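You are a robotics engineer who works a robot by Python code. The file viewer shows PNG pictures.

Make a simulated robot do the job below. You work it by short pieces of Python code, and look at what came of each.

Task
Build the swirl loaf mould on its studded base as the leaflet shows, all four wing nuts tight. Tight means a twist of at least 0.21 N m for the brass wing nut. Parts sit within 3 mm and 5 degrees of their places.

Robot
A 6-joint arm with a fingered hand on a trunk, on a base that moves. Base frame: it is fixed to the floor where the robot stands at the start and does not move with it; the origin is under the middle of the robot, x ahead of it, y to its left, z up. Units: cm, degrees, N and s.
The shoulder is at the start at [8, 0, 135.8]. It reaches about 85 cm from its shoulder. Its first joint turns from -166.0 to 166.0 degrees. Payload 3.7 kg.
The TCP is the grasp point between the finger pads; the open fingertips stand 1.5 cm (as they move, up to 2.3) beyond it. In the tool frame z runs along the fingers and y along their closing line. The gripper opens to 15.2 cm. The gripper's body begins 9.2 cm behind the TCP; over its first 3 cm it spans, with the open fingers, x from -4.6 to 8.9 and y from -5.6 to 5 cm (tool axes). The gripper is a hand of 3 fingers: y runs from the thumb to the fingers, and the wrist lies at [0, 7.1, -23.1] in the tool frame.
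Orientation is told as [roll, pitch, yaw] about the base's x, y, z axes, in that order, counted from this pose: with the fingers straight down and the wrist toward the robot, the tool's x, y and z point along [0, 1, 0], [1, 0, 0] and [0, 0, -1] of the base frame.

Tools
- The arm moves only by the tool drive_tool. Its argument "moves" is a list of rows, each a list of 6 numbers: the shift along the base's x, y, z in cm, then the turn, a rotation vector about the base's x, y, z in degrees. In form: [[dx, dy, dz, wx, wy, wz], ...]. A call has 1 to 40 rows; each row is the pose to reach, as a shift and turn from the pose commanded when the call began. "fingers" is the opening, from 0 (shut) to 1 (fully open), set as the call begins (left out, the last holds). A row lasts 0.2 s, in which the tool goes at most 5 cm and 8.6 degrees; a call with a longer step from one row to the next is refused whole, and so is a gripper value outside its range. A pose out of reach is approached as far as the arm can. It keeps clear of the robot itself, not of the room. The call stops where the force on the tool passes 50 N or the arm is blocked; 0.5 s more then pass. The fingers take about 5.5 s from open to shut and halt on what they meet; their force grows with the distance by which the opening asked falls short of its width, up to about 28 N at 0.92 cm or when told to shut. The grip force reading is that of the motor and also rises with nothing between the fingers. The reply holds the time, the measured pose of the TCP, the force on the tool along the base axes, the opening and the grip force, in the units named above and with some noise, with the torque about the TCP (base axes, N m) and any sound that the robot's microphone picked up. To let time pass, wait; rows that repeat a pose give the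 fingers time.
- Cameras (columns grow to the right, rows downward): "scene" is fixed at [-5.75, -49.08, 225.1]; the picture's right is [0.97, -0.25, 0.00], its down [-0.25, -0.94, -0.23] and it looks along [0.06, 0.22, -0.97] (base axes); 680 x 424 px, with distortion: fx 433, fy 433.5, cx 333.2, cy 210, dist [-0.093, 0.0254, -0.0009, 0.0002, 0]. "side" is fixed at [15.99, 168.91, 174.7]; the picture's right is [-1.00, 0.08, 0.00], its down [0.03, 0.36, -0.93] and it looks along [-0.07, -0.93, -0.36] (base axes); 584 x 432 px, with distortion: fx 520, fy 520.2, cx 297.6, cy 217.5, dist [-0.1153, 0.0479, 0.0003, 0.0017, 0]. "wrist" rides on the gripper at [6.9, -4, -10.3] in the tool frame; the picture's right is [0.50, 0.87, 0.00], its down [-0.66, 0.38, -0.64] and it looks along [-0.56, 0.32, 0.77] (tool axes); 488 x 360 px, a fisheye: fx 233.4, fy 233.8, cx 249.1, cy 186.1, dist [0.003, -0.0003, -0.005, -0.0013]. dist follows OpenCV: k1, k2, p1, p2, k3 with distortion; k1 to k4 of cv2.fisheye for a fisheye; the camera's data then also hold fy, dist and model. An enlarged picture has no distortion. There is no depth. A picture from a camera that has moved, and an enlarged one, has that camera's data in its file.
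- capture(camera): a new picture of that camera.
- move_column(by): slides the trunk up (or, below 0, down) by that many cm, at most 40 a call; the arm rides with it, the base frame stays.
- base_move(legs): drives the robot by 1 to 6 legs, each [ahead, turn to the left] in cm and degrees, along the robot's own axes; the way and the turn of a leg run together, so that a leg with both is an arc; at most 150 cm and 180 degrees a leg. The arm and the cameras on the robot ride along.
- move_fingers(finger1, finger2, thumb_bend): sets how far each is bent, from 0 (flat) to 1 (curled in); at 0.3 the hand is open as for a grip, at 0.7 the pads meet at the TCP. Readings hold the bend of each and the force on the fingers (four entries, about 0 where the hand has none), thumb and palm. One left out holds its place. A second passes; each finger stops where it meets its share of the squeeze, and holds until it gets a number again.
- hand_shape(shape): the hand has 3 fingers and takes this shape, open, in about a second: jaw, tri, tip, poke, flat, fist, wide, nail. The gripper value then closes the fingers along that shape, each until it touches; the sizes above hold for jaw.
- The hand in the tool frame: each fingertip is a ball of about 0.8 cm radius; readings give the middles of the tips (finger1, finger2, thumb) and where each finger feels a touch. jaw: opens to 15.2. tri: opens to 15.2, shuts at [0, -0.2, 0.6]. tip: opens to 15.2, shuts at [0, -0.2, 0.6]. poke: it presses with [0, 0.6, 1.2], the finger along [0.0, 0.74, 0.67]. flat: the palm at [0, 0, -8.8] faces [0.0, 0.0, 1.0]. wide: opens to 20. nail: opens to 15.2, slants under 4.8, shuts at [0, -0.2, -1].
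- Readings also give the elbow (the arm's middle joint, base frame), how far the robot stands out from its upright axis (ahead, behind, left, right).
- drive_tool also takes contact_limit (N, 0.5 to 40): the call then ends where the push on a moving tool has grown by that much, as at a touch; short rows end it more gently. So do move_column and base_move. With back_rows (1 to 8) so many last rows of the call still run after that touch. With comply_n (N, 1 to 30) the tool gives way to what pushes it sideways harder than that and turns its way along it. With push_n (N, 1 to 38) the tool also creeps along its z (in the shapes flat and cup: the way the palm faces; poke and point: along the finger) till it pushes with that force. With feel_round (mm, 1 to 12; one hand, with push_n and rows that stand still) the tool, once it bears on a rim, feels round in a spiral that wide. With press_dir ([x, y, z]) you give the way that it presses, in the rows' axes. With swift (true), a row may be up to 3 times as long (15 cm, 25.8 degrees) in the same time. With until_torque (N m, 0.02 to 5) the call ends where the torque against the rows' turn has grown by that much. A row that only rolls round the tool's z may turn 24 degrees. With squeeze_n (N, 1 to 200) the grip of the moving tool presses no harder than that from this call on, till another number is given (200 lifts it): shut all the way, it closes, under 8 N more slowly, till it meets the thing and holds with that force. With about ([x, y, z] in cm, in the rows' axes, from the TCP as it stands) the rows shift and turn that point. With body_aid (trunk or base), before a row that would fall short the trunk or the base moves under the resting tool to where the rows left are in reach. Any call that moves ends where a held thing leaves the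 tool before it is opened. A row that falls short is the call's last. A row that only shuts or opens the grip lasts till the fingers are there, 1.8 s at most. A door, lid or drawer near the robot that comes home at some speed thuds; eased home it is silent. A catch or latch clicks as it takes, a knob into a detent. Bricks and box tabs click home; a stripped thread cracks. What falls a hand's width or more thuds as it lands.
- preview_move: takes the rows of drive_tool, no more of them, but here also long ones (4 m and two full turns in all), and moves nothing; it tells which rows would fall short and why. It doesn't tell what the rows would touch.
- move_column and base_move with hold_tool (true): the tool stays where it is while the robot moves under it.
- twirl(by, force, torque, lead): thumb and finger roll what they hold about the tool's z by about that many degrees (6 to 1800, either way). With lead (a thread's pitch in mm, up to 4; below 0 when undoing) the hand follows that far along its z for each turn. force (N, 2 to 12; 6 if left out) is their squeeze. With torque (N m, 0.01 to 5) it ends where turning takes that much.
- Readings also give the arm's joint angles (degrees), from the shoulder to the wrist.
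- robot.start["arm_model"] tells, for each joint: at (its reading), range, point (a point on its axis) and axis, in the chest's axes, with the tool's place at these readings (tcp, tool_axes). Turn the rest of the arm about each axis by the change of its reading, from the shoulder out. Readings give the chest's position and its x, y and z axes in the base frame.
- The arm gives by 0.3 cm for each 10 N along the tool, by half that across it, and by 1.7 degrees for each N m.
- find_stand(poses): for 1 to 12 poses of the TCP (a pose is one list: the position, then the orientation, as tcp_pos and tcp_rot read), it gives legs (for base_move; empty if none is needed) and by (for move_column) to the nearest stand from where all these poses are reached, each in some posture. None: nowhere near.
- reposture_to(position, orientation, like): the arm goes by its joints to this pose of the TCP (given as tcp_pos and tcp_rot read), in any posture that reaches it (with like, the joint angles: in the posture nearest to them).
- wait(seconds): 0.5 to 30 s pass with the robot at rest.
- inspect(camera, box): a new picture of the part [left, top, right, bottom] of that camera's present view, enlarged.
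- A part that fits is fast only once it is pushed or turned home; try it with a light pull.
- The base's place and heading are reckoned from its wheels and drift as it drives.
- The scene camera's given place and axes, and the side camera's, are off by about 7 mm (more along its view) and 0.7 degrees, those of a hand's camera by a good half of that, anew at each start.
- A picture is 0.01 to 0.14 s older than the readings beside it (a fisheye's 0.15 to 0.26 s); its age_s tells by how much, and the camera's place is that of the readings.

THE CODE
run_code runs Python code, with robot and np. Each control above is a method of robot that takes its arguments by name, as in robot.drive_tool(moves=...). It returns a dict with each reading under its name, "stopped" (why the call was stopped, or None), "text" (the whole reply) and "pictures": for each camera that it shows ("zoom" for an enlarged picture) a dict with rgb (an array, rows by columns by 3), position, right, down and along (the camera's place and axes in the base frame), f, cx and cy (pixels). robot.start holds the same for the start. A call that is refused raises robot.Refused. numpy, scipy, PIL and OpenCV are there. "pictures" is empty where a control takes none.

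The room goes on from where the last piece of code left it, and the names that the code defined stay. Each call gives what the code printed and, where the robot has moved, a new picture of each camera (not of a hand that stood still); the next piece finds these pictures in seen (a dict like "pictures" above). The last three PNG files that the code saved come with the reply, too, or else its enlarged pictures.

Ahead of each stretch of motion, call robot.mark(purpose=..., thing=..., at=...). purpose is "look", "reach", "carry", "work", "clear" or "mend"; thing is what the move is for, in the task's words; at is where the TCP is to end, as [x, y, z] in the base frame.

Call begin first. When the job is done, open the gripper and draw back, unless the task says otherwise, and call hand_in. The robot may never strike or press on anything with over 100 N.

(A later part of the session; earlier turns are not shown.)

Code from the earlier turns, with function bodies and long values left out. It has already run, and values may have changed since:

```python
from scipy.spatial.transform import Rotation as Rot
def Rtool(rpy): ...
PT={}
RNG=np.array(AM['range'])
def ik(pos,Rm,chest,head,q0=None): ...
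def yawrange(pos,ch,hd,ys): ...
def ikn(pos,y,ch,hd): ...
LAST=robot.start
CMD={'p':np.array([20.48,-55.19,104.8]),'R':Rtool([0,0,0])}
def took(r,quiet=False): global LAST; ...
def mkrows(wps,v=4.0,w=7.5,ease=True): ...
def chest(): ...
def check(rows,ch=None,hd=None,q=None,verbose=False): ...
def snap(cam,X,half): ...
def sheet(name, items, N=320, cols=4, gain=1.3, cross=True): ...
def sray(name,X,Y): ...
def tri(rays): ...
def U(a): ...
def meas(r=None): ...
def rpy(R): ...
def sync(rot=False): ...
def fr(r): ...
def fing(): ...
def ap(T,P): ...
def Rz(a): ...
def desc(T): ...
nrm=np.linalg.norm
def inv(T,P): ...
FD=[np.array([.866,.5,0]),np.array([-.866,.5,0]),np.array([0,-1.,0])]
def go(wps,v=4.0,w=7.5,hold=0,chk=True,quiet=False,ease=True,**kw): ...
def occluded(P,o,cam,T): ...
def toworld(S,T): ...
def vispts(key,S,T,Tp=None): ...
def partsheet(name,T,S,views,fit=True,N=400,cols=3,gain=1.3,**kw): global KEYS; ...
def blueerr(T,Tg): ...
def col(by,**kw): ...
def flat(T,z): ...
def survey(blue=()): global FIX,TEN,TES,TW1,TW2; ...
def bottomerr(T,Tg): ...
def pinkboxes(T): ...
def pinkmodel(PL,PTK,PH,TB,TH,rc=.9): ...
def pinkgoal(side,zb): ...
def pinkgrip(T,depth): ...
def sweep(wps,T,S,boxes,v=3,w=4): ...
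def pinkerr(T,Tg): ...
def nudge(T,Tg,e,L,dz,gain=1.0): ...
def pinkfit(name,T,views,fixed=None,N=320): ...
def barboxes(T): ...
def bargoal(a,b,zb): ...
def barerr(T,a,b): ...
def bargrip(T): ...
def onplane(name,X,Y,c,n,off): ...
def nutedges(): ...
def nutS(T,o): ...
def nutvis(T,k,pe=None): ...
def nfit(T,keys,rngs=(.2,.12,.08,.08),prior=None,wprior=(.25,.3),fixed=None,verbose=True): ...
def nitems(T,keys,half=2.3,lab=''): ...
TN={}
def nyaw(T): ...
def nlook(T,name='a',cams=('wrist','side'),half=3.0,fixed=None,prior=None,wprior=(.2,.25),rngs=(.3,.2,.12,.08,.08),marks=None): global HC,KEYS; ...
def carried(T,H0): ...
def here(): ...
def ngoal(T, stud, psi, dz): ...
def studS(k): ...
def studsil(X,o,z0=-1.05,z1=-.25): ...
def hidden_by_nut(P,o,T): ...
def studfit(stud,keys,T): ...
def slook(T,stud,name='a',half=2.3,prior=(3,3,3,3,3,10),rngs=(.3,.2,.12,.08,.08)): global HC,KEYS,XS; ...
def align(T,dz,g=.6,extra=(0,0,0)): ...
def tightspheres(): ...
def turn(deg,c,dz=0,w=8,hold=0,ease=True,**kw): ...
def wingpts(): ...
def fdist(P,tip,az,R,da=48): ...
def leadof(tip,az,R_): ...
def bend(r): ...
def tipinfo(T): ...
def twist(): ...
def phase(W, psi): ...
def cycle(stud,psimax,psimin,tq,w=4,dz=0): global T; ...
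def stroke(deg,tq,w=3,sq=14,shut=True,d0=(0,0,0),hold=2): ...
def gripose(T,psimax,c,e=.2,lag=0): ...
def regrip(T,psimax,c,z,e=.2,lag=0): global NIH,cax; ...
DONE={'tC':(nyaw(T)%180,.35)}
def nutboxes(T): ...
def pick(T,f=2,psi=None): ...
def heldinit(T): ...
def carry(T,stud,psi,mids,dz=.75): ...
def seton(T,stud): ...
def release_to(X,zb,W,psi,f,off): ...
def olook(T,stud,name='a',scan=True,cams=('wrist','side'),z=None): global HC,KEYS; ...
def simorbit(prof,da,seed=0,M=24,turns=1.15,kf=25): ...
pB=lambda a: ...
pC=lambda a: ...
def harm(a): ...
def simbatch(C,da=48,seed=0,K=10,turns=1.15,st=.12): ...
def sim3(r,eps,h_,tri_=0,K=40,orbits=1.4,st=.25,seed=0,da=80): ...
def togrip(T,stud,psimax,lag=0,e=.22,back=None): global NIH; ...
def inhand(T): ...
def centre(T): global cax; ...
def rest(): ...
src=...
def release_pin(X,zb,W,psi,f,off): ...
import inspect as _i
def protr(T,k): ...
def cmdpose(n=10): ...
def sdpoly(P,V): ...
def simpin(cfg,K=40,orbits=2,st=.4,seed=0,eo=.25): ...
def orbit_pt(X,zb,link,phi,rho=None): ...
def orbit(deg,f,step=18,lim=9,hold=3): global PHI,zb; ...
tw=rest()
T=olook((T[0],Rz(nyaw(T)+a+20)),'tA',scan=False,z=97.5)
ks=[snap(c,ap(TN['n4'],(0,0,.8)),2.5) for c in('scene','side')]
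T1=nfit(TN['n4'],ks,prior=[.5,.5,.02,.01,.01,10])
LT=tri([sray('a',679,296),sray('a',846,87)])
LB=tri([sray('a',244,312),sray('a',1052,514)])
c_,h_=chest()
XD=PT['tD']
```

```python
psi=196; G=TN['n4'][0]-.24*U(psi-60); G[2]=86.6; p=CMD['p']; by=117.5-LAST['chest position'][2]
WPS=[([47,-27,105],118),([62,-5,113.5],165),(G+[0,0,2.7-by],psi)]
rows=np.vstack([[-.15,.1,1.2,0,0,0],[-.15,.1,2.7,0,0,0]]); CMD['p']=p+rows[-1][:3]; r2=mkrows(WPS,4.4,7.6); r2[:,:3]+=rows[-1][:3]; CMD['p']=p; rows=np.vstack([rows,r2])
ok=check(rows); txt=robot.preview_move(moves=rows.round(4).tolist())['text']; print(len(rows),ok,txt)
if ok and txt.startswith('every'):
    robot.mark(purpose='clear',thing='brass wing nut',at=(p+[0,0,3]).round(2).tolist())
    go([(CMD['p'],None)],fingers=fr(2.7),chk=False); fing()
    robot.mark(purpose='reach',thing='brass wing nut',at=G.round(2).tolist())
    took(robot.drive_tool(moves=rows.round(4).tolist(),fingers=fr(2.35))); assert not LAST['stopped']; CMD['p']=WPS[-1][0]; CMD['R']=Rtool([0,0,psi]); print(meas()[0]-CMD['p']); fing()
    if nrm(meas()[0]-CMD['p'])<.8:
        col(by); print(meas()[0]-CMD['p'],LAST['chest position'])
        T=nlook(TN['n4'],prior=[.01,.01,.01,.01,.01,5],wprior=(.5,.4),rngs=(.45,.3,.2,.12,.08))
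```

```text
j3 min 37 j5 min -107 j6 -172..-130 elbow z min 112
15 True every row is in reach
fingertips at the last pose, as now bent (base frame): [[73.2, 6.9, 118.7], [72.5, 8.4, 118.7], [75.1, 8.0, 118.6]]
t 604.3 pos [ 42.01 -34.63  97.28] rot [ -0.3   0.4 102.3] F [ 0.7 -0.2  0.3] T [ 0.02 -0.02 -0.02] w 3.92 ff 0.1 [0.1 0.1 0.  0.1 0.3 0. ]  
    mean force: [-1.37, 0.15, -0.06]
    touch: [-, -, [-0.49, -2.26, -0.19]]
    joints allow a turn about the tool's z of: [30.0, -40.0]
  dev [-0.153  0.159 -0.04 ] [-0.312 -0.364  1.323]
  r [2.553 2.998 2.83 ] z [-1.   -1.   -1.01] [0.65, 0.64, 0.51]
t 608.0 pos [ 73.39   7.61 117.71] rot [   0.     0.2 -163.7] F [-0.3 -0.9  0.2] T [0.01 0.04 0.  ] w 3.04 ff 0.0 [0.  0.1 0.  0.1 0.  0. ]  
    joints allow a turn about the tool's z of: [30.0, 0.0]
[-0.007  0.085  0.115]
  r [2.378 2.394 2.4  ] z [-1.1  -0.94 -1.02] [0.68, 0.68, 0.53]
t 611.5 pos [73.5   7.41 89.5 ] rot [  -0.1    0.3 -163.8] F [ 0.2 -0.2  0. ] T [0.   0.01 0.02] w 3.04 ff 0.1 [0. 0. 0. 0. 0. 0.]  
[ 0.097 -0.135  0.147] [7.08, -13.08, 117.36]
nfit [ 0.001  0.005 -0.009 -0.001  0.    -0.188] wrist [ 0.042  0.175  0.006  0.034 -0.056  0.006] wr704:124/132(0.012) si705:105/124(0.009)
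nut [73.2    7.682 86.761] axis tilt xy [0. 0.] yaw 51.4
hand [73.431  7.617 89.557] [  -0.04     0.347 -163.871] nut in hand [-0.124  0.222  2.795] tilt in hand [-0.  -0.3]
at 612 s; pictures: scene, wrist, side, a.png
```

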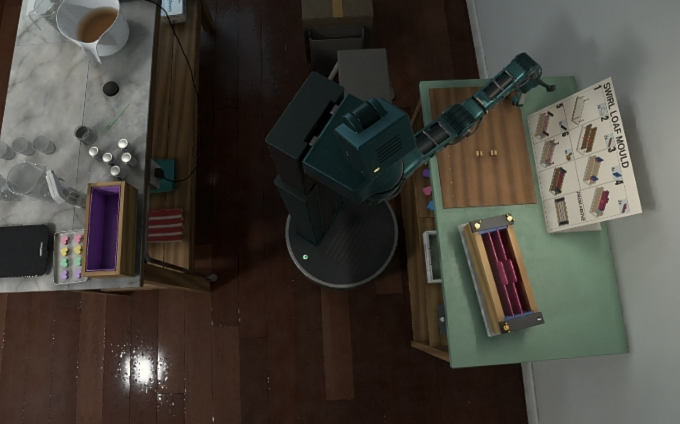

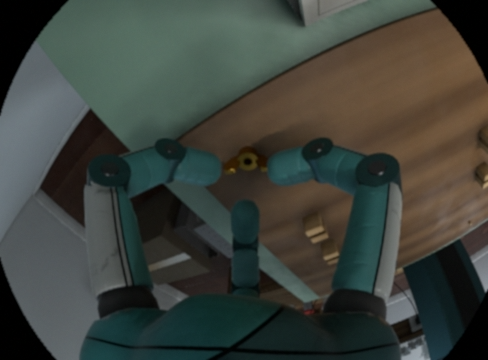

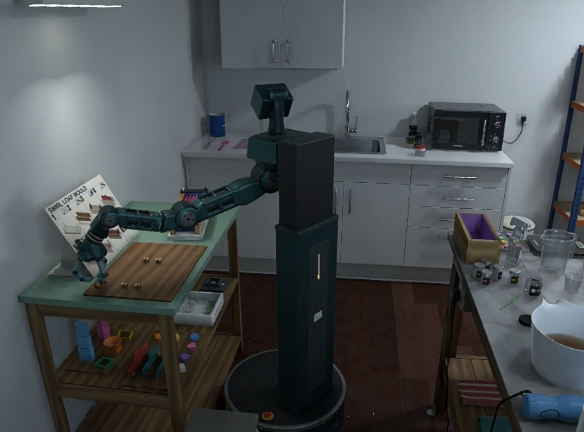

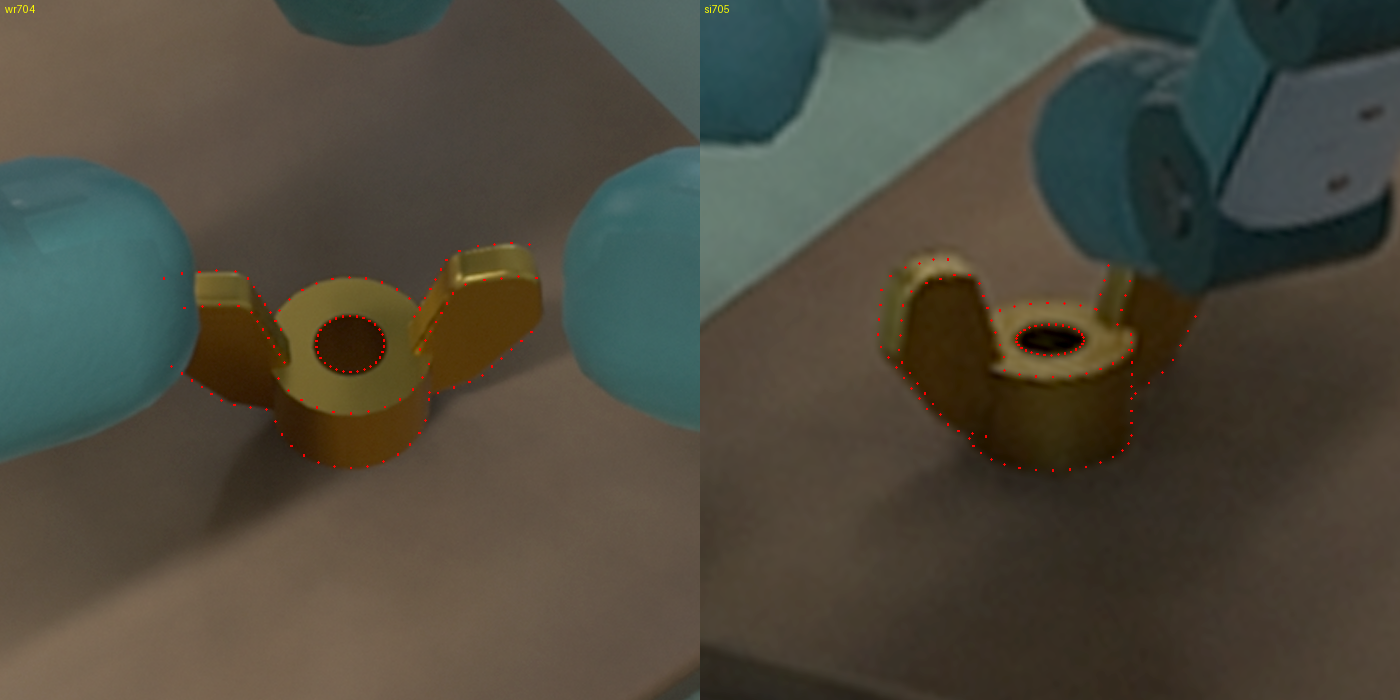

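```python
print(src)
T=pick(T,f=1,psi=196.5)
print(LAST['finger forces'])
```

```text
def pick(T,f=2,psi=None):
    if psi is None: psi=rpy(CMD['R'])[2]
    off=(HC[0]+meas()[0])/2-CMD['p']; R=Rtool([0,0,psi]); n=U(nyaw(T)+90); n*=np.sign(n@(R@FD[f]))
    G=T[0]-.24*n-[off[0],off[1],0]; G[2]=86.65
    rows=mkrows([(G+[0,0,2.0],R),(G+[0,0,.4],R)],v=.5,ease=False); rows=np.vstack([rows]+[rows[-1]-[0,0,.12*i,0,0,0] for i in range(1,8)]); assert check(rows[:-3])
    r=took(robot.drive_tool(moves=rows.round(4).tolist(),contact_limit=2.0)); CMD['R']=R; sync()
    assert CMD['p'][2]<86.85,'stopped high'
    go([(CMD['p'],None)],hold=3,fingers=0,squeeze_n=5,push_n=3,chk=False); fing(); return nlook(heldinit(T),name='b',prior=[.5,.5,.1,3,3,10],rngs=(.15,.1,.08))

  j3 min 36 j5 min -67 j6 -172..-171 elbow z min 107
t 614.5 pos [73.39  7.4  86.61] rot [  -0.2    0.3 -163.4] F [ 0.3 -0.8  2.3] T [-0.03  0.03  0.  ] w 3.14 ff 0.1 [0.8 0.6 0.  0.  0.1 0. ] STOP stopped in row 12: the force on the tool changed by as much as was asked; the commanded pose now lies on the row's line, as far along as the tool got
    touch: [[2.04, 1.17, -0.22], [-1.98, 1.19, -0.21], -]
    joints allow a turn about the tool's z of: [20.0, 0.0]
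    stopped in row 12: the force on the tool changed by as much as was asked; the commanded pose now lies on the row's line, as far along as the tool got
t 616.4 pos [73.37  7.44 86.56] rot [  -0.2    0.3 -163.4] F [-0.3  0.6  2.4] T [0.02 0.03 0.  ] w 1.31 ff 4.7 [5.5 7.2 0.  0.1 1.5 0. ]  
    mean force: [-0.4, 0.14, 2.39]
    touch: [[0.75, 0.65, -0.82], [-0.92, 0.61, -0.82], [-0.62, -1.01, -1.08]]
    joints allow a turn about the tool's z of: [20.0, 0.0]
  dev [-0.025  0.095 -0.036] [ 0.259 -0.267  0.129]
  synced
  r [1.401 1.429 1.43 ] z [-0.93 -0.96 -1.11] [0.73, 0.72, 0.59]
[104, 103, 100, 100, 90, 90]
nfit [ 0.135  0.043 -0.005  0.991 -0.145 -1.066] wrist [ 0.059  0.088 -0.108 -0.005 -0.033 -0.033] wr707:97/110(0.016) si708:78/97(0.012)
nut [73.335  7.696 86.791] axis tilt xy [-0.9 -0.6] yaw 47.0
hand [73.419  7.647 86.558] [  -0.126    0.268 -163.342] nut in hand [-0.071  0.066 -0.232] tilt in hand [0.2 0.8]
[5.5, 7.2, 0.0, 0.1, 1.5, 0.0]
at 616 s; pictures: scene, wrist, side, b.png
```

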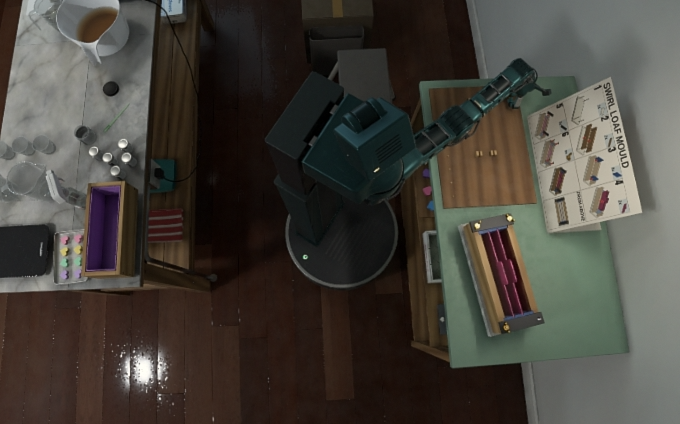

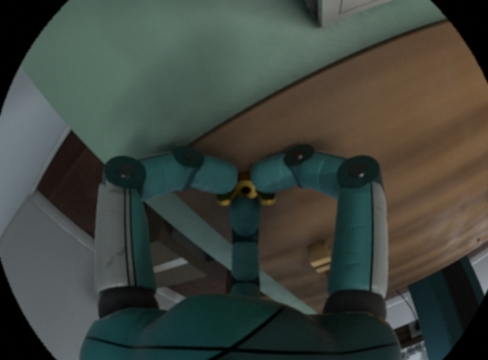

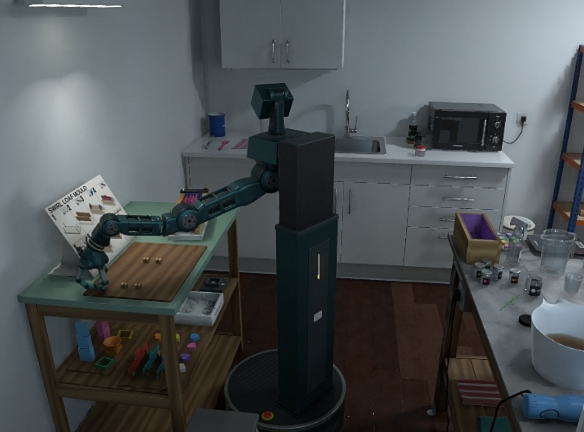

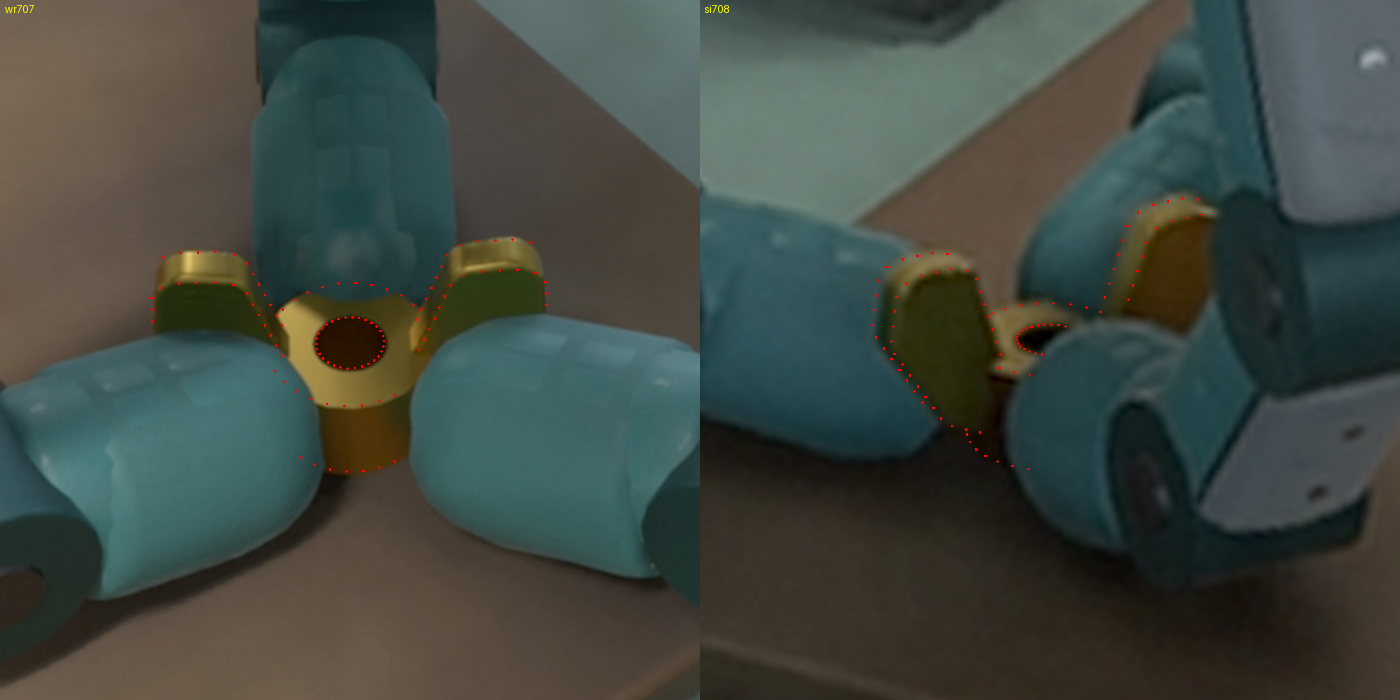

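```python
robot.mark(purpose='carry',thing='brass wing nut',at=(PT['tD']+[0,0,-1]).round(2).tolist())
H0=here(); col(7.5); fing(); print(LAST['chest position'])
T=nlook(heldinit(carried(T,H0)),prior=[.5,.5,.3,5,5,10],rngs=(.2,.15,.1,.08))
```

```text
t 618.0 pos [73.41  7.5  93.8 ] rot [  -0.2    0.3 -163.4] F [-0.6  0.8 -0.6] T [ 0.    0.   -0.01] w 1.29 ff 4.9 [4.1 5.  0.  0.  1.2 0. ]  
    touch: [[0.57, 0.73, -0.99], [-0.66, 0.54, -0.99], [-0.61, -1.0, -1.09]]
  r [1.401 1.429 1.43 ] z [-0.93 -0.96 -1.11] [0.73, 0.72, 0.59]
[7.06, -13.05, 124.91]
[104, 104, 104, 102, 97, 97]
nfit [ 0.028  0.076 -0.103 -0.318 -1.058 -0.334] wrist [ 0.048  0.025 -0.012 -0.002 -0.027 -0.012] wr710:101/109(0.013) si711:62/106(0.020)
nut [73.545  7.506 94.176] axis tilt xy [-1.9  0.7] yaw 47.8
hand [73.558  7.507 93.896] [  -0.109    0.216 -163.424] nut in hand [-0.003  0.011 -0.281] tilt in hand [-1.3  1.4]
at 618 s; pictures: scene, wrist, side, a.png
```

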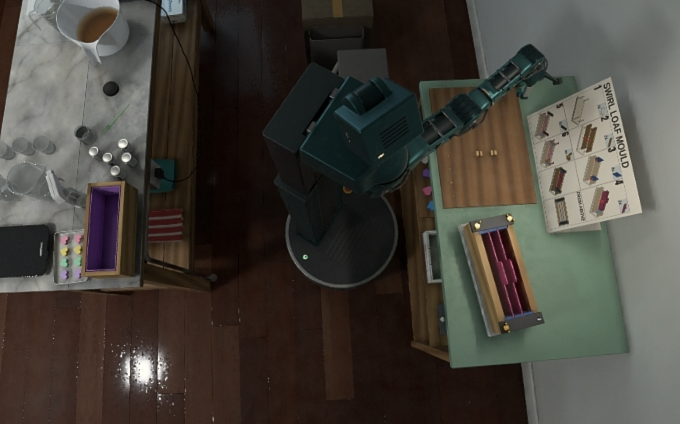

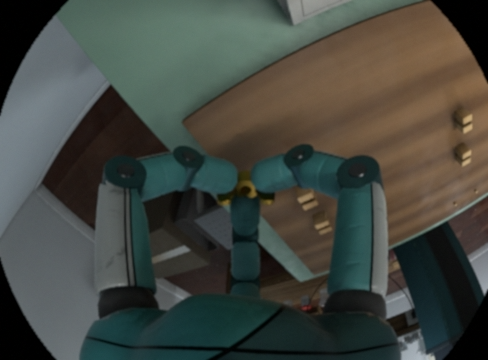

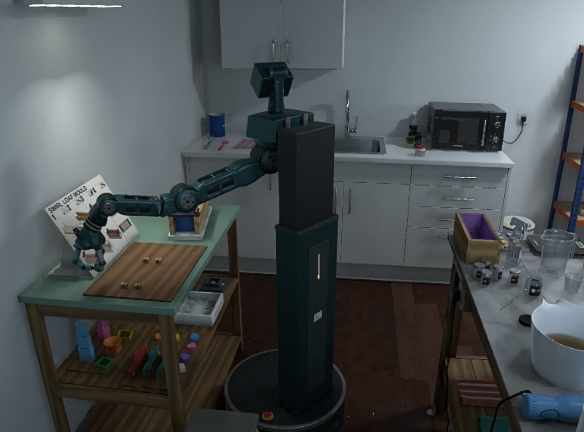

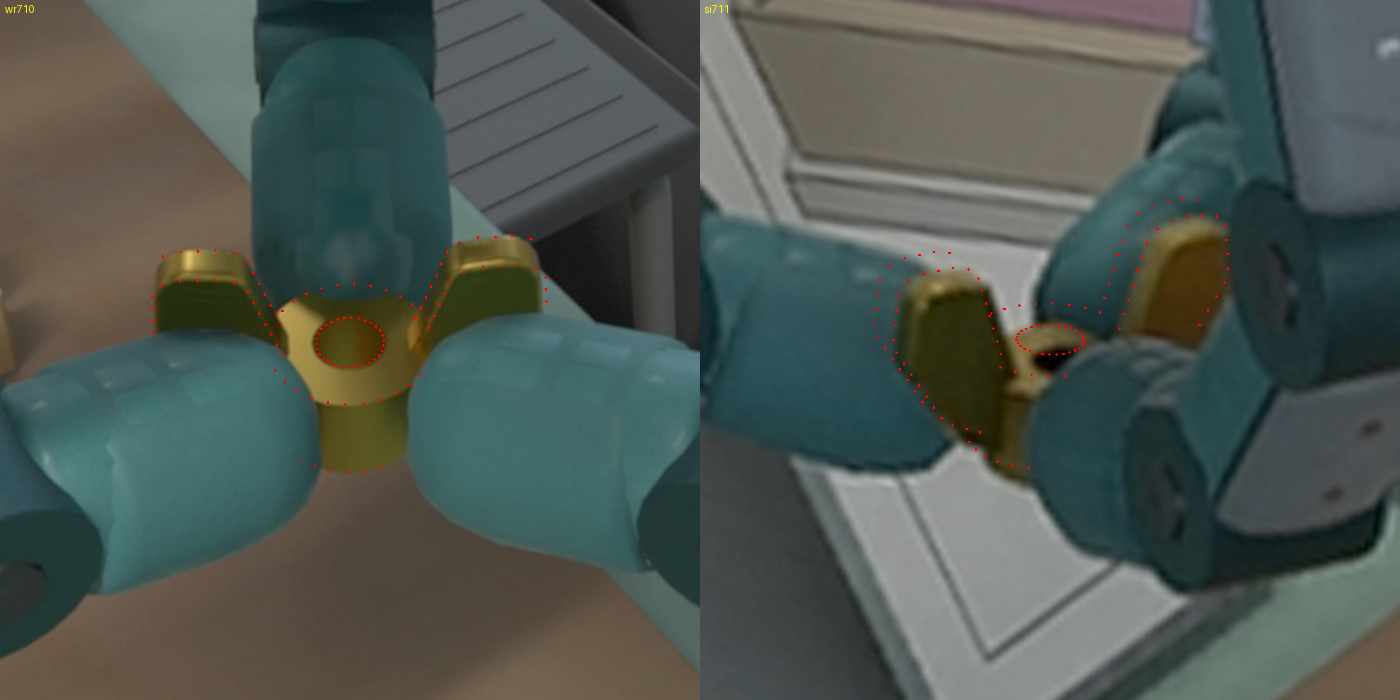

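```python
T=nlook(heldinit((T[0]+[-.15,0,-.17],T[1])),name='b',prior=[.5,.5,.2,3,3,10],rngs=(.15,.1,.08))
p_,R_,A_=cmdpose(); print(p_-CMD['p'],meas()[0]-CMD['p']); sync(True)
P,R=ngoal(T,'tD',117,.75); H0=here(); p=CMD['p']; print(P,rpy(R))
WPS=[([68,0,100],180),([60,-26,105],152),(P+[1.2,9,3],121),(P+[.2,2,1.1],R),(P,R)]
rows=mkrows(WPS,3.8,7.5); c_,h_=chest(); q=np.array(LAST['joint angles']); low=200
for r_ in rows:
    q,e,pts=ik(CMD['p']+r_[:3],Rot.from_rotvec(np.radians(r_[3:])).as_matrix()@CMD['R'],np.array(c_,float),h_,q)
    S=np.vstack([a+(b-a)*np.linspace(0,1,12)[:,None] for a,b in((pts[1],pts[3]),(pts[3],pts[5]))]); dd=nrm(np.maximum(0,np.abs(S-[47,-50.6,93])-[8.5,18,6.5]),axis=1).min(); low=min(low,dd)
txt=robot.preview_move(moves=rows.round(4).tolist())['text']; print(len(rows),'arm axis to mould',low,txt)
if low>8 and txt.startswith('every'):
    go(WPS,v=3.8,hold=3); fing()
    T=slook(heldinit(carried(T,H0)),'tD')
```

```text
[105, 104, 103, 102, 102, 101]
nfit [-0.006  0.003  0.006  1.119 -0.076 -1.24 ] wrist [-0.042  0.033 -0.073 -0.     0.005 -0.004] wr713:105/111(0.015) si714:82/100(0.012)
nut [73.375  7.569 94.035] axis tilt xy [-1.5  0.2] yaw 47.2
hand [73.46   7.514 93.838] [  -0.12     0.185 -163.416] nut in hand [-0.077  0.066 -0.196] tilt in hand [-0.7  1.2]
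[-0.063 -0.012 -0.083] [-0.012 -0.044 -0.322]
[ 51.383 -66.126  99.116] [ -0.727  -1.137 117.014]
22 arm axis to mould 5.736010349866356 would fall short: row 9, 10, 11, 12, 13, 14, 15, 16, 17 (row 9: joint 5 at its end (1 is at the shoulder); short by 2.1 cm and 2.0 degrees; another posture of the arm reaches the last pose; with body_aid the robot looks for a place from which the rows are in reach)
fingertips at the last pose, as now bent (base frame): [[50.0, -66.0, 100.3], [52.2, -64.9, 100.3], [52.0, -67.4, 100.4]]
at 618 s; pictures: scene, wrist, side, b.png
```

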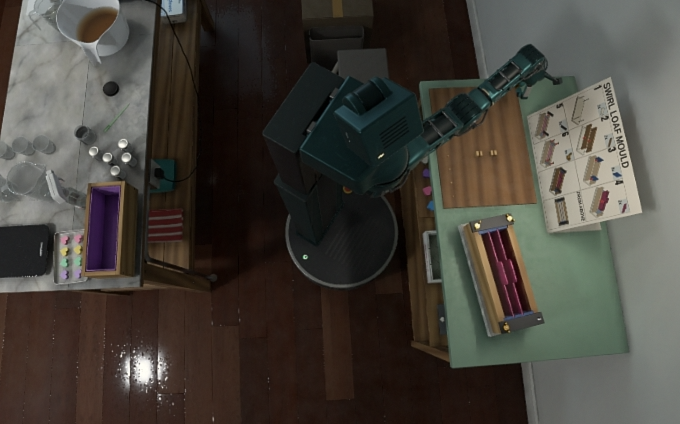

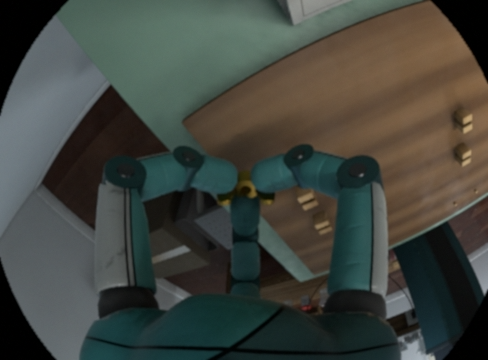

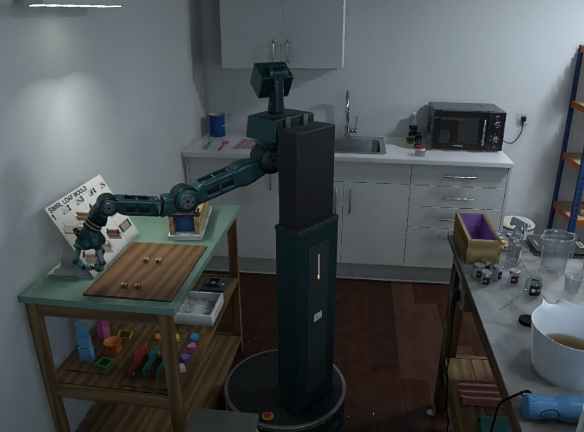

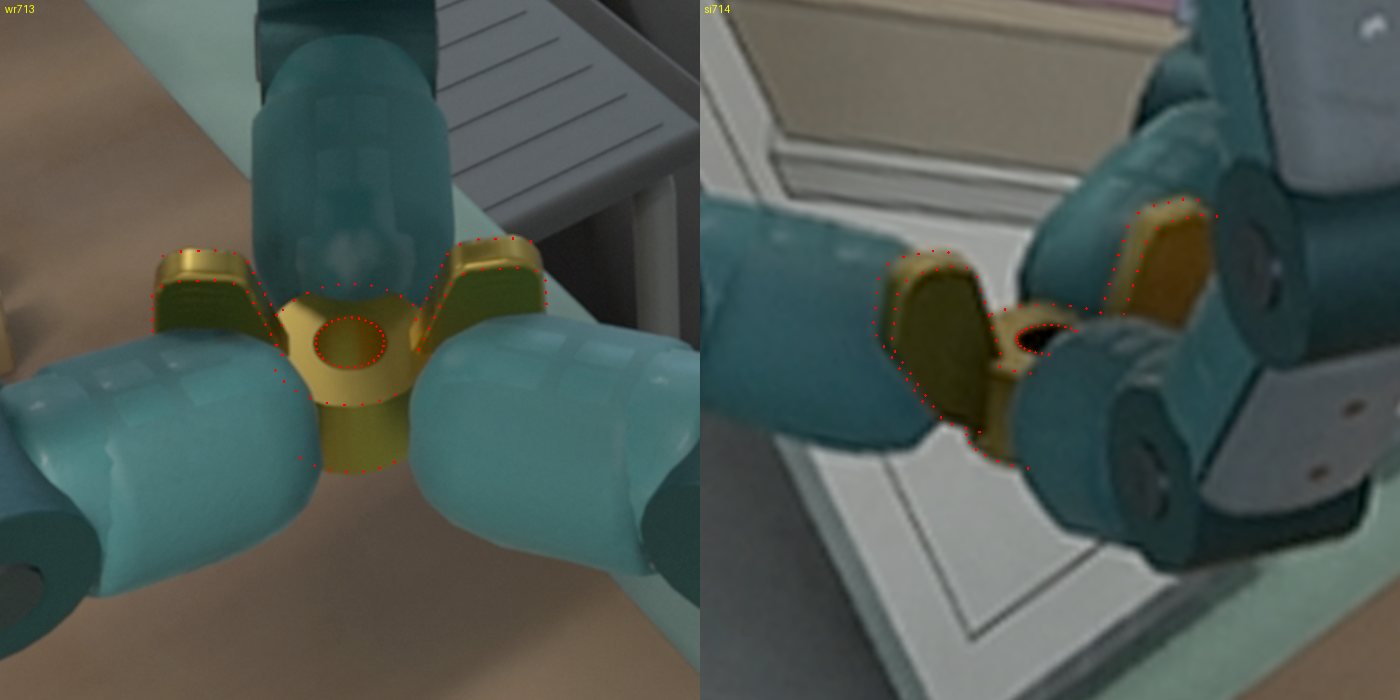

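```python
up=11.; dn=8.5; c_,h_=chest(); sv=CMD['p'].copy(); CMD['p']=sv+[0,0,up]
WPS=[([71,-12,105.5],176),([66,-38,106.5],146),([57,-58,107.4],124),(P+[0,0,dn],R)]
rows=mkrows(WPS,4.0,7.5); q=np.array(LAST['joint angles']); low=200; ln=np.cross(LT[0]-LB[0],U(-101.5)); ln/=nrm(ln); ln*=-np.sign(ln[0]); lf=99
for r_ in rows:
    Hh=(CMD['p']+r_[:3],Rot.from_rotvec(np.radians(r_[3:])).as_matrix()@CMD['R']); q,e,pts=ik(*Hh,np.array(c_,float)+[0,0,up],h_,q)
    S=np.vstack([a+(b-a)*np.linspace(0,1,12)[:,None] for a,b in((pts[1],pts[3]),(pts[3],pts[5]))]); low=min(low,nrm(np.maximum(0,np.abs(S-[47,-50.6,93])-[8.5,18,6.5]),axis=1).min())
    lf=min(lf,((ap(Hh,np.vstack([np.array(FD)*6,[[9,-5.5,-9]]]))-LB[0])@ln).min())
print(len(rows),low,lf,check(rows,ch=np.array(c_)+[0,0,up],hd=h_)); CMD['p']=sv
print(robot.preview_move(moves=rows.round(4).tolist())['text'])
```

```text
j3 min 44 j5 min -91 j6 -172..-167 elbow z min 115
20 16.63388973318655 7.398619546327744 True
every row is in reach
fingertips at the last pose, as now bent (base frame): [[50.0, -66.0, 97.8], [52.2, -64.9, 97.8], [52.0, -67.4, 97.9]]
at 618 s; pictures: scene, wrist, side
```

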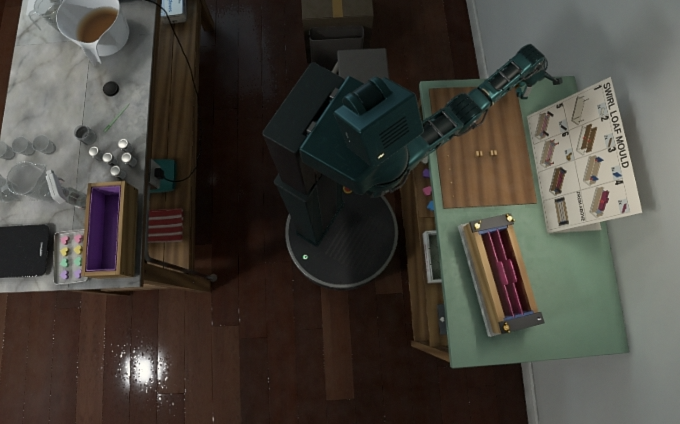

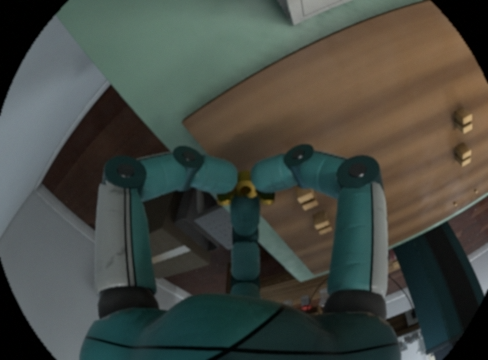

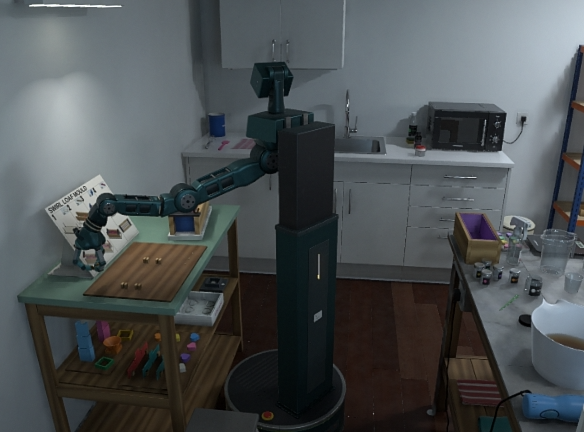

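```python
H0=meas(); Tin=(inv(H0,T[0]),H0[1].T@T[1])
col(up)
go([([71,-12,105.5],172),([66,-38,106.5],142),([57,-58,107.4],121),(P+[0,0,dn],R)],v=4.0); fing(); assert not LAST['stopped']
col(P[2]+.05-meas()[0][2]); fing(); print(LAST['chest position'],meas()[0]-CMD['p'])
Hm=meas(); T=slook(heldinit((ap(Hm,Tin[0]),Hm[1]@Tin[1])),'tD')
```

```text
t 620.1 pos [ 73.48   7.57 104.98] rot [  -0.2    0.4 -163.4] F [-1.2  0.1 -0.6] T [ 0.   -0.01 -0.01] w 1.24 ff 5.1 [4.  5.1 0.  0.1 1.3 0.1]  
    touch: [[0.63, 0.82, -1.01], [-0.76, 0.52, -0.98], [-0.67, -1.01, -0.96]]
  j3 min 45 j5 min -92 j6 -171..-163 elbow z min 115
t 624.6 pos [ 51.45 -66.1  107.82] rot [ -0.7  -1.2 117. ] F [ 0.  -0.4 -0.3] T [0.01 0.01 0.04] w 1.21 ff 5.1 [4.4 5.6 0.1 0.  1.6 0.1]  
    touch: [[0.52, 0.82, -1.05], [-0.72, 0.49, -1.07], [-0.56, -1.01, -1.09]]
    joints allow a turn about the tool's z of: [60.0, 0.0]
  dev [0.101 0.136 0.172] [-0.044  0.132  0.075]
  r [1.401 1.429 1.43 ] z [-0.93 -0.96 -1.11] [0.73, 0.72, 0.59]
t 626.2 pos [ 51.47 -66.08  99.34] rot [ -0.5  -1.  117. ] F [-0.1 -0.2  0.4] T [-0.02  0.03  0.  ] w 1.23 ff 4.7 [4.4 5.6 0.  0.  1.6 0.1]  
    touch: [[0.61, 0.81, -1.01], [-0.72, 0.49, -0.94], [-0.57, -1.09, -1.08]]
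  r [1.401 1.429 1.43 ] z [-0.93 -0.96 -1.11] [0.73, 0.72, 0.59]
[7.0, -12.98, 127.35] [0.058 0.065 0.336]
[94, 94, 94, 94, 94, 94]
nfit [-0.071 -0.119 -0.134 -0.283  3.626  3.232] wrist [-0.036 -0.195  0.098 -0.227  0.293 -0.023] wr716:73/101(0.018) wr716f:200/282(0.018) wr717:72/105(0.017) wr717f:18/23(0.014) si718:41/71(0.025)
stud shift [-0.002  0.072] [('wr717', [0.02, -0.025]), ('si718', [0.006, -0.009])]
nut-stud [-0.138 -0.139  0.839] tilt xy [ 3.8 -0.8] yaw -28.7 | in hand [-0.053  0.131 -0.101] [-3.2 -1.4] | hand-cmd [-0.023 -0.204  0.395]
at 626 s; pictures: scene, wrist, side, a.png
```

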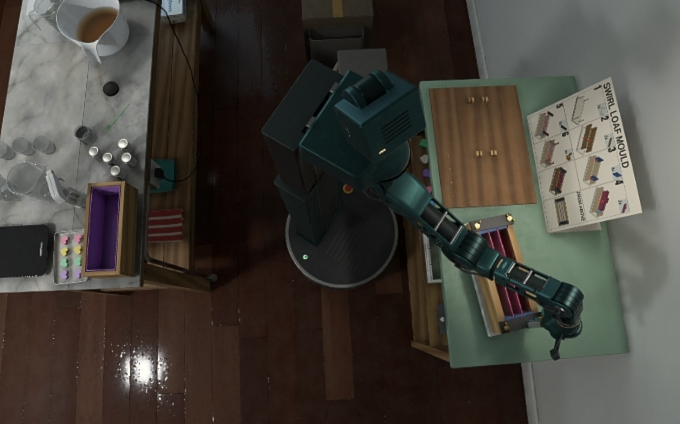

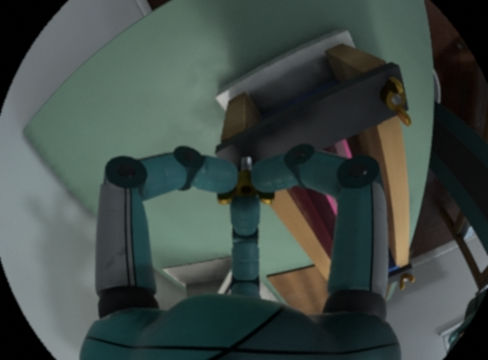

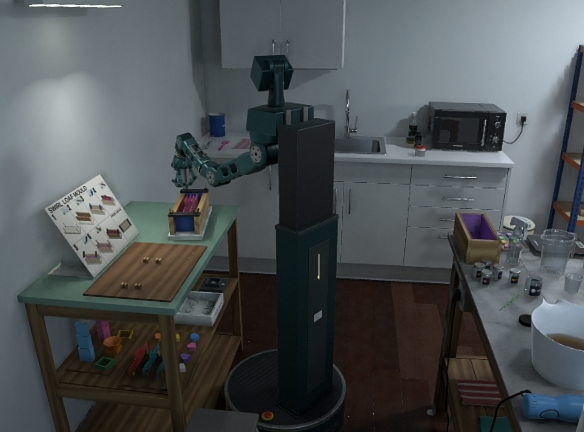

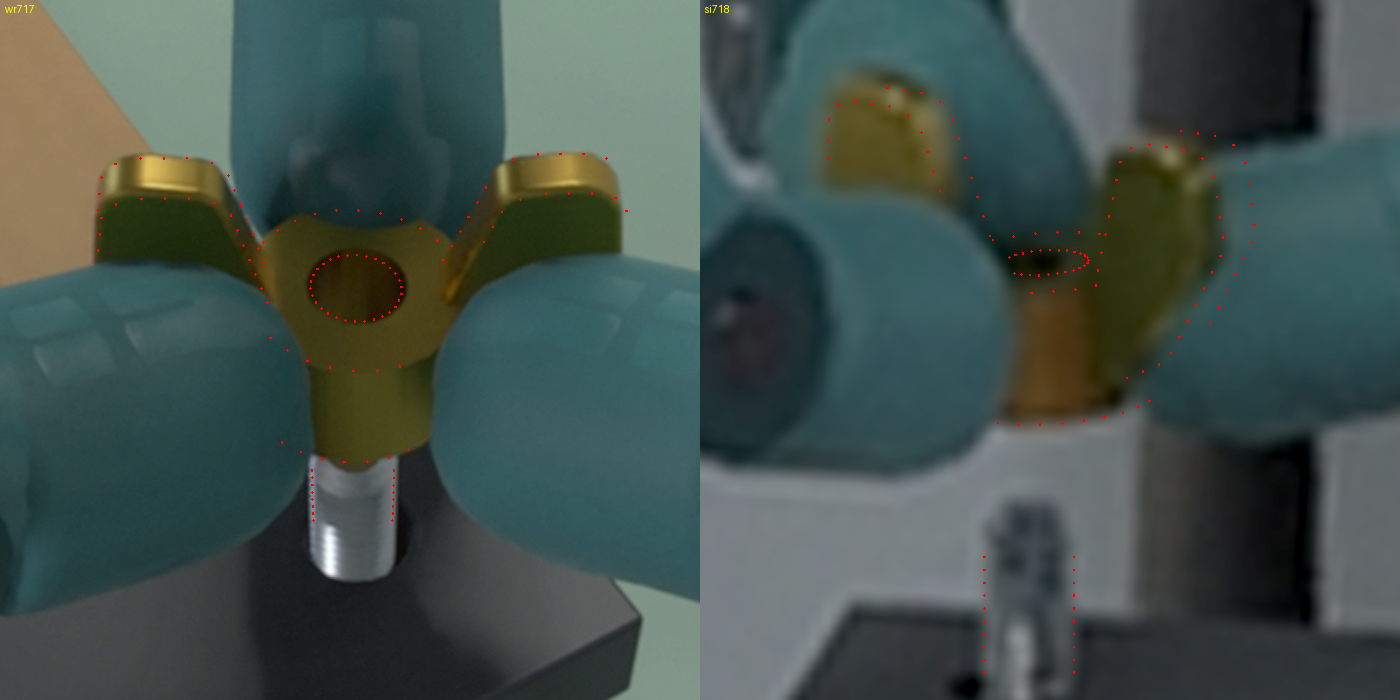

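```python
T=slook((T[0]+[.12,.03,.02],Hm[1]@Tin[1]),'tD',prior=(1,1,1,1.5,1.5,3),rngs=(.15,.12,.08,.08))
```

```text
nfit [-0.052  0.226  0.069  0.365 -0.297 -0.1  ] wrist [-0.036  0.13   0.12  -0.355  0.104  0.104] wr719:79/108(0.019) wr719f:150/228(0.017) wr720:91/109(0.014) wr720f:18/19(0.007) si721:40/71(0.024)
stud shift [-0.002  0.078] [('wr720', [-0.025, -0.0]), ('si721', [0.004, -0.008])]
nut-stud [-0.069  0.111  0.928] tilt xy [-0.2 -0.1] yaw -32.5 | in hand [-0.071  0.062 -0.17 ] [-0.1  0.8] | hand-cmd [-0.003  0.107  0.417]
at 626 s; pictures: a.png
```

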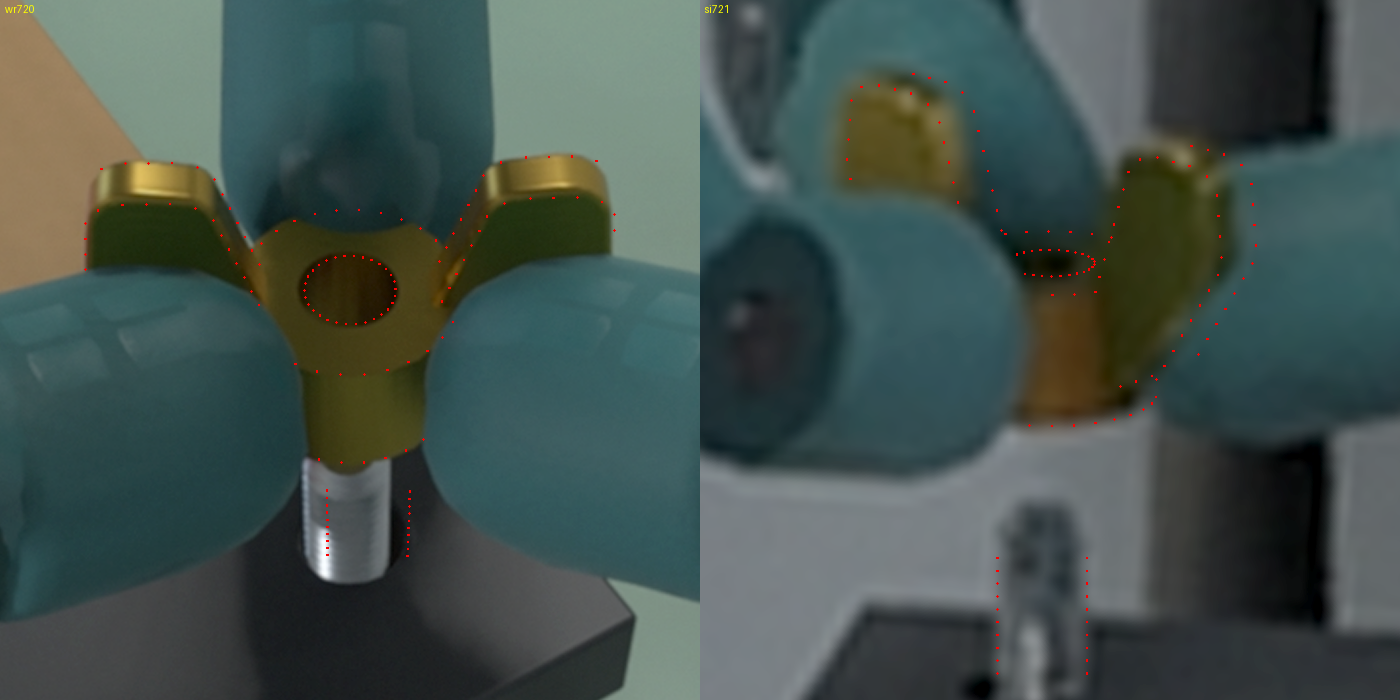

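```python
T=(np.r_[PT['tD'][:2]+[0,.05],PT['tD'][2]+.9],T[1])
T=seton(T,'tD'); print('stand-out',protr(T,KEYS[0]))
```

```text
t 628.0 pos [ 51.42 -66.08  97.72] rot [ -0.5  -1.  117. ] F [-0.7 -0.3 -1. ] T [-0.02  0.02 -0.01] w 1.27 ff 5.0 [4.7 5.9 0.  0.  1.9 0. ] STOP the force on the tool changed by as much as was asked; the commanded pose is now the measured one
    touch: [[0.54, 0.76, -1.04], [-0.68, 0.54, -1.04], [-0.62, -1.06, -1.07]]
    stopped: the force on the tool changed by as much as was asked; the commanded pose is now the measured one
-1.690285353123869
  r [1.401 1.429 1.43 ] z [-0.93 -0.96 -1.11] [0.73, 0.72, 0.59]
nfit [-0.057 -0.095  0.009 -0.982  0.955  0.893] wrist [-0.092 -0.037  0.172 -0.201  0.183 -0.042] wr722:59/102(0.022) wr722f:164/216(0.013) wr723:75/106(0.016) wr723f:17/22(0.014) si724:50/90(0.024)
stud shift [0. 0.] []
nut-stud [-0.057 -0.045 -0.731] tilt xy [0.8 0.9] yaw -31.6 | in hand [-0.209  0.11  -0.031] [-1.3  1.3] | hand-cmd [-0.162 -0.25   0.249]
stand-out -0.11
at 628 s; pictures: scene, wrist, side, a.png
```

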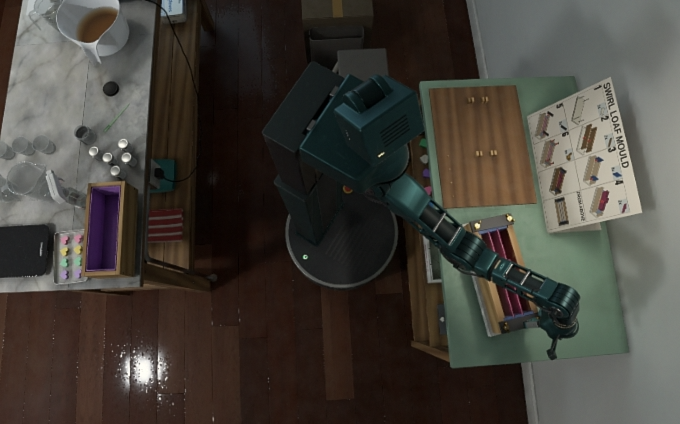

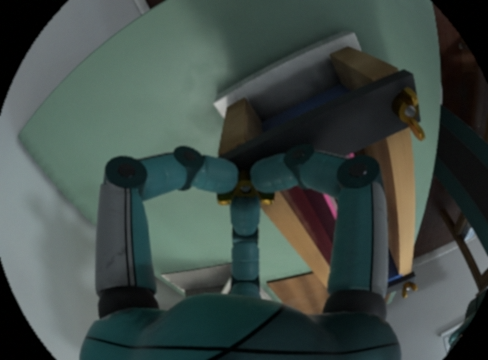

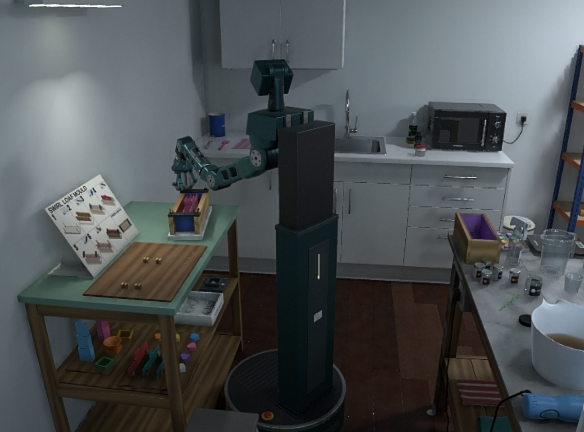

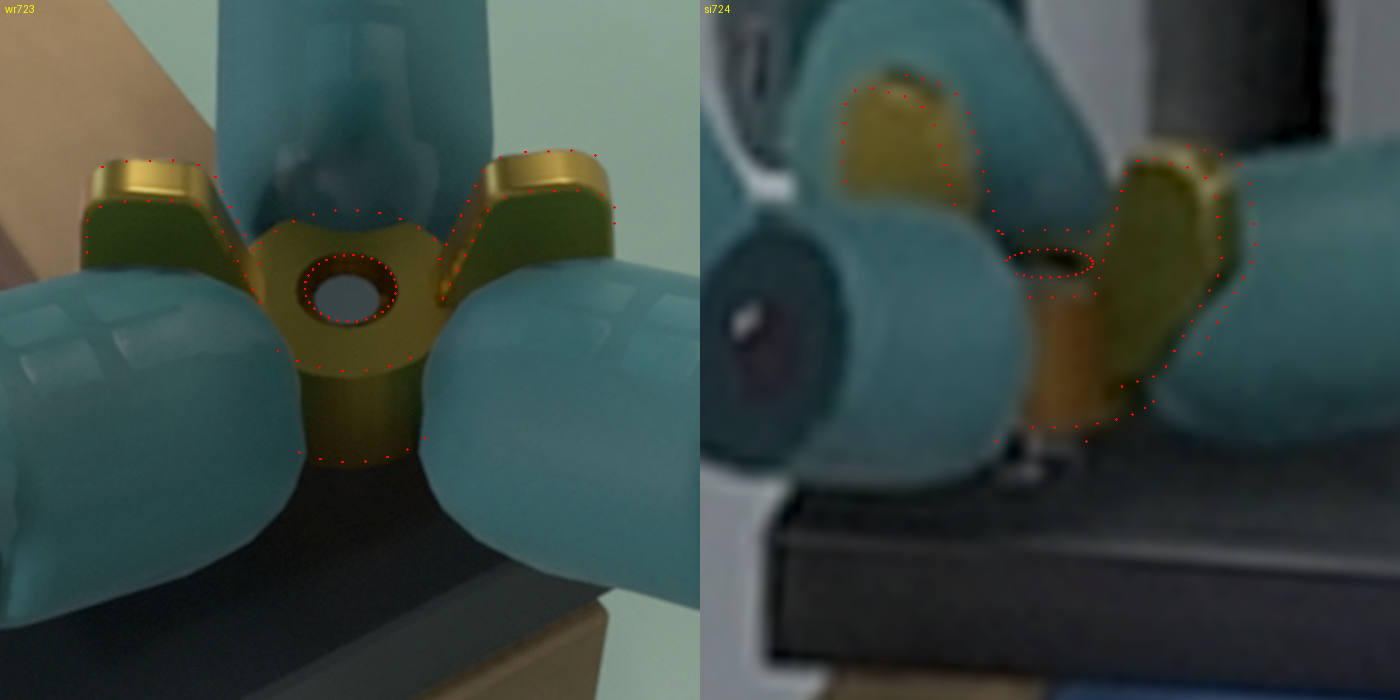

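```python
robot.mark(purpose='work',thing='brass wing nut',at=CMD['p'].round(2).tolist())
p_,R_,A_=cmdpose(); print(p_-CMD['p'],meas()[0]-CMD['p']); CMD['p']=p_
W_start=nyaw(T); cax=ap(here(),np.array([-.1,.07,-.15])); CS=cax.copy()
turn(-24,cax,dz=-.02,w=6,until_torque=.15); assert not LAST['stopped']
X=PT['tD']+[0,.04,0]; zb=97.9; OFF=np.array([0,0,0.])
LINK,PHI=release_pin(X,zb+.35,W_start-24,110,1,OFF)
T=olook((np.r_[X[:2],97.9],Rz(W_start-24)),'tD',scan=False); tipinfo(T); print(meas()[0]-CMD['p'],PHI)
p_,R_,A_=cmdpose(); tip_=np.array(LAST['fingertips'][1]); print(p_-CMD['p'],rpy(R_),'cam-cmd tip',ap(HC,tip_)-A_[1],'meas-cmd tip',ap(meas(),tip_)-A_[1])
```

```text
[-0.024  0.053  0.057] [0. 0. 0.]
  j3 min 60 j5 min -87 j6 -165..-145 elbow z min 110
t 629.5 pos [ 51.38 -66.17  97.64] rot [-0.4 -1.  93. ] F [-1.3 -1.5  0.3] T [0.02 0.   0.01] w 1.27 ff 5.2 [5.9 6.  0.  0.1 1.7 0. ]  
    touch: [[0.65, 0.92, -1.0], [-0.67, 0.54, -0.98], [-0.49, -1.02, -1.09]]
    joints allow a turn about the tool's z of: [40.0, -20.0]
  dev [-0.009 -0.109  0.021] [-0.156  0.293  0.046]
  j3 min 55 j5 min -90 j6 -169..-145 elbow z min 112
t 632.8 pos [ 45.29 -73.41 100.13] rot [  0.1   0.2 110.3] F [0.  0.9 0. ] T [ 0.01 -0.03  0.  ] w 3.0 ff 0.0 [0.  0.  0.  0.  0.  0.1]  
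    joints allow a turn about the tool's z of: [50.0, 0.0]
t 634.0 pos [ 45.3  -73.4  100.15] rot [  0.1   0.3 110.2] F [0.1 0.  0.3] T [0.02 0.02 0.  ] w 2.54 ff 0.1 [0.1 0.  0.  0.1 0.  0. ]  
    mean force: [0.01, 0.17, -0.08]
  r [2.361 5.64  2.361] z [-0.94  0.29 -1.06] [0.68, 0.45, 0.53]
  r [2.361 7.343 2.361] z [-0.94  0.58 -1.06] [0.68, 0.36, 0.51]
[(31, -54), (29, -54), (29, -54), (29, -54)]
nfit [ 0.004  0.004  0.003 -0.016 -0.229 -1.851] wrist [-0.092  0.089  0.115 -0.178 -0.026 -0.032] wr725:18/30(0.024) wr725f:131/186(0.015) wr726:21/34(0.021) wr726f:21/28(0.004) si727:93/119(0.016)
nut z 97.903 dxy [0.004 0.044] W 124.6 stand-out -0.195 | hand-cmd [ 0.015  0.062 -0.047] in hand [-8.35   4.762  2.19 ]
  rho 10.90 phi -141 h 3.19 nut frame [  0.797 -10.858   3.222]
  rho 2.26 phi -131 h 1.62 nut frame [ 0.557 -2.186  1.629]
  rho 10.91 phi -119 h 3.33 nut frame [ 4.823 -9.776  3.343]
[ 0.022  0.012 -0.059] 230.0
[ 0.004 -0.062 -0.043] [  1.005  -1.068 109.972] cam-cmd tip [-0.037  0.072  0.007] meas-cmd tip [-0.03   0.023  0.013]
at 635 s; pictures: scene, wrist, side, a.png
```

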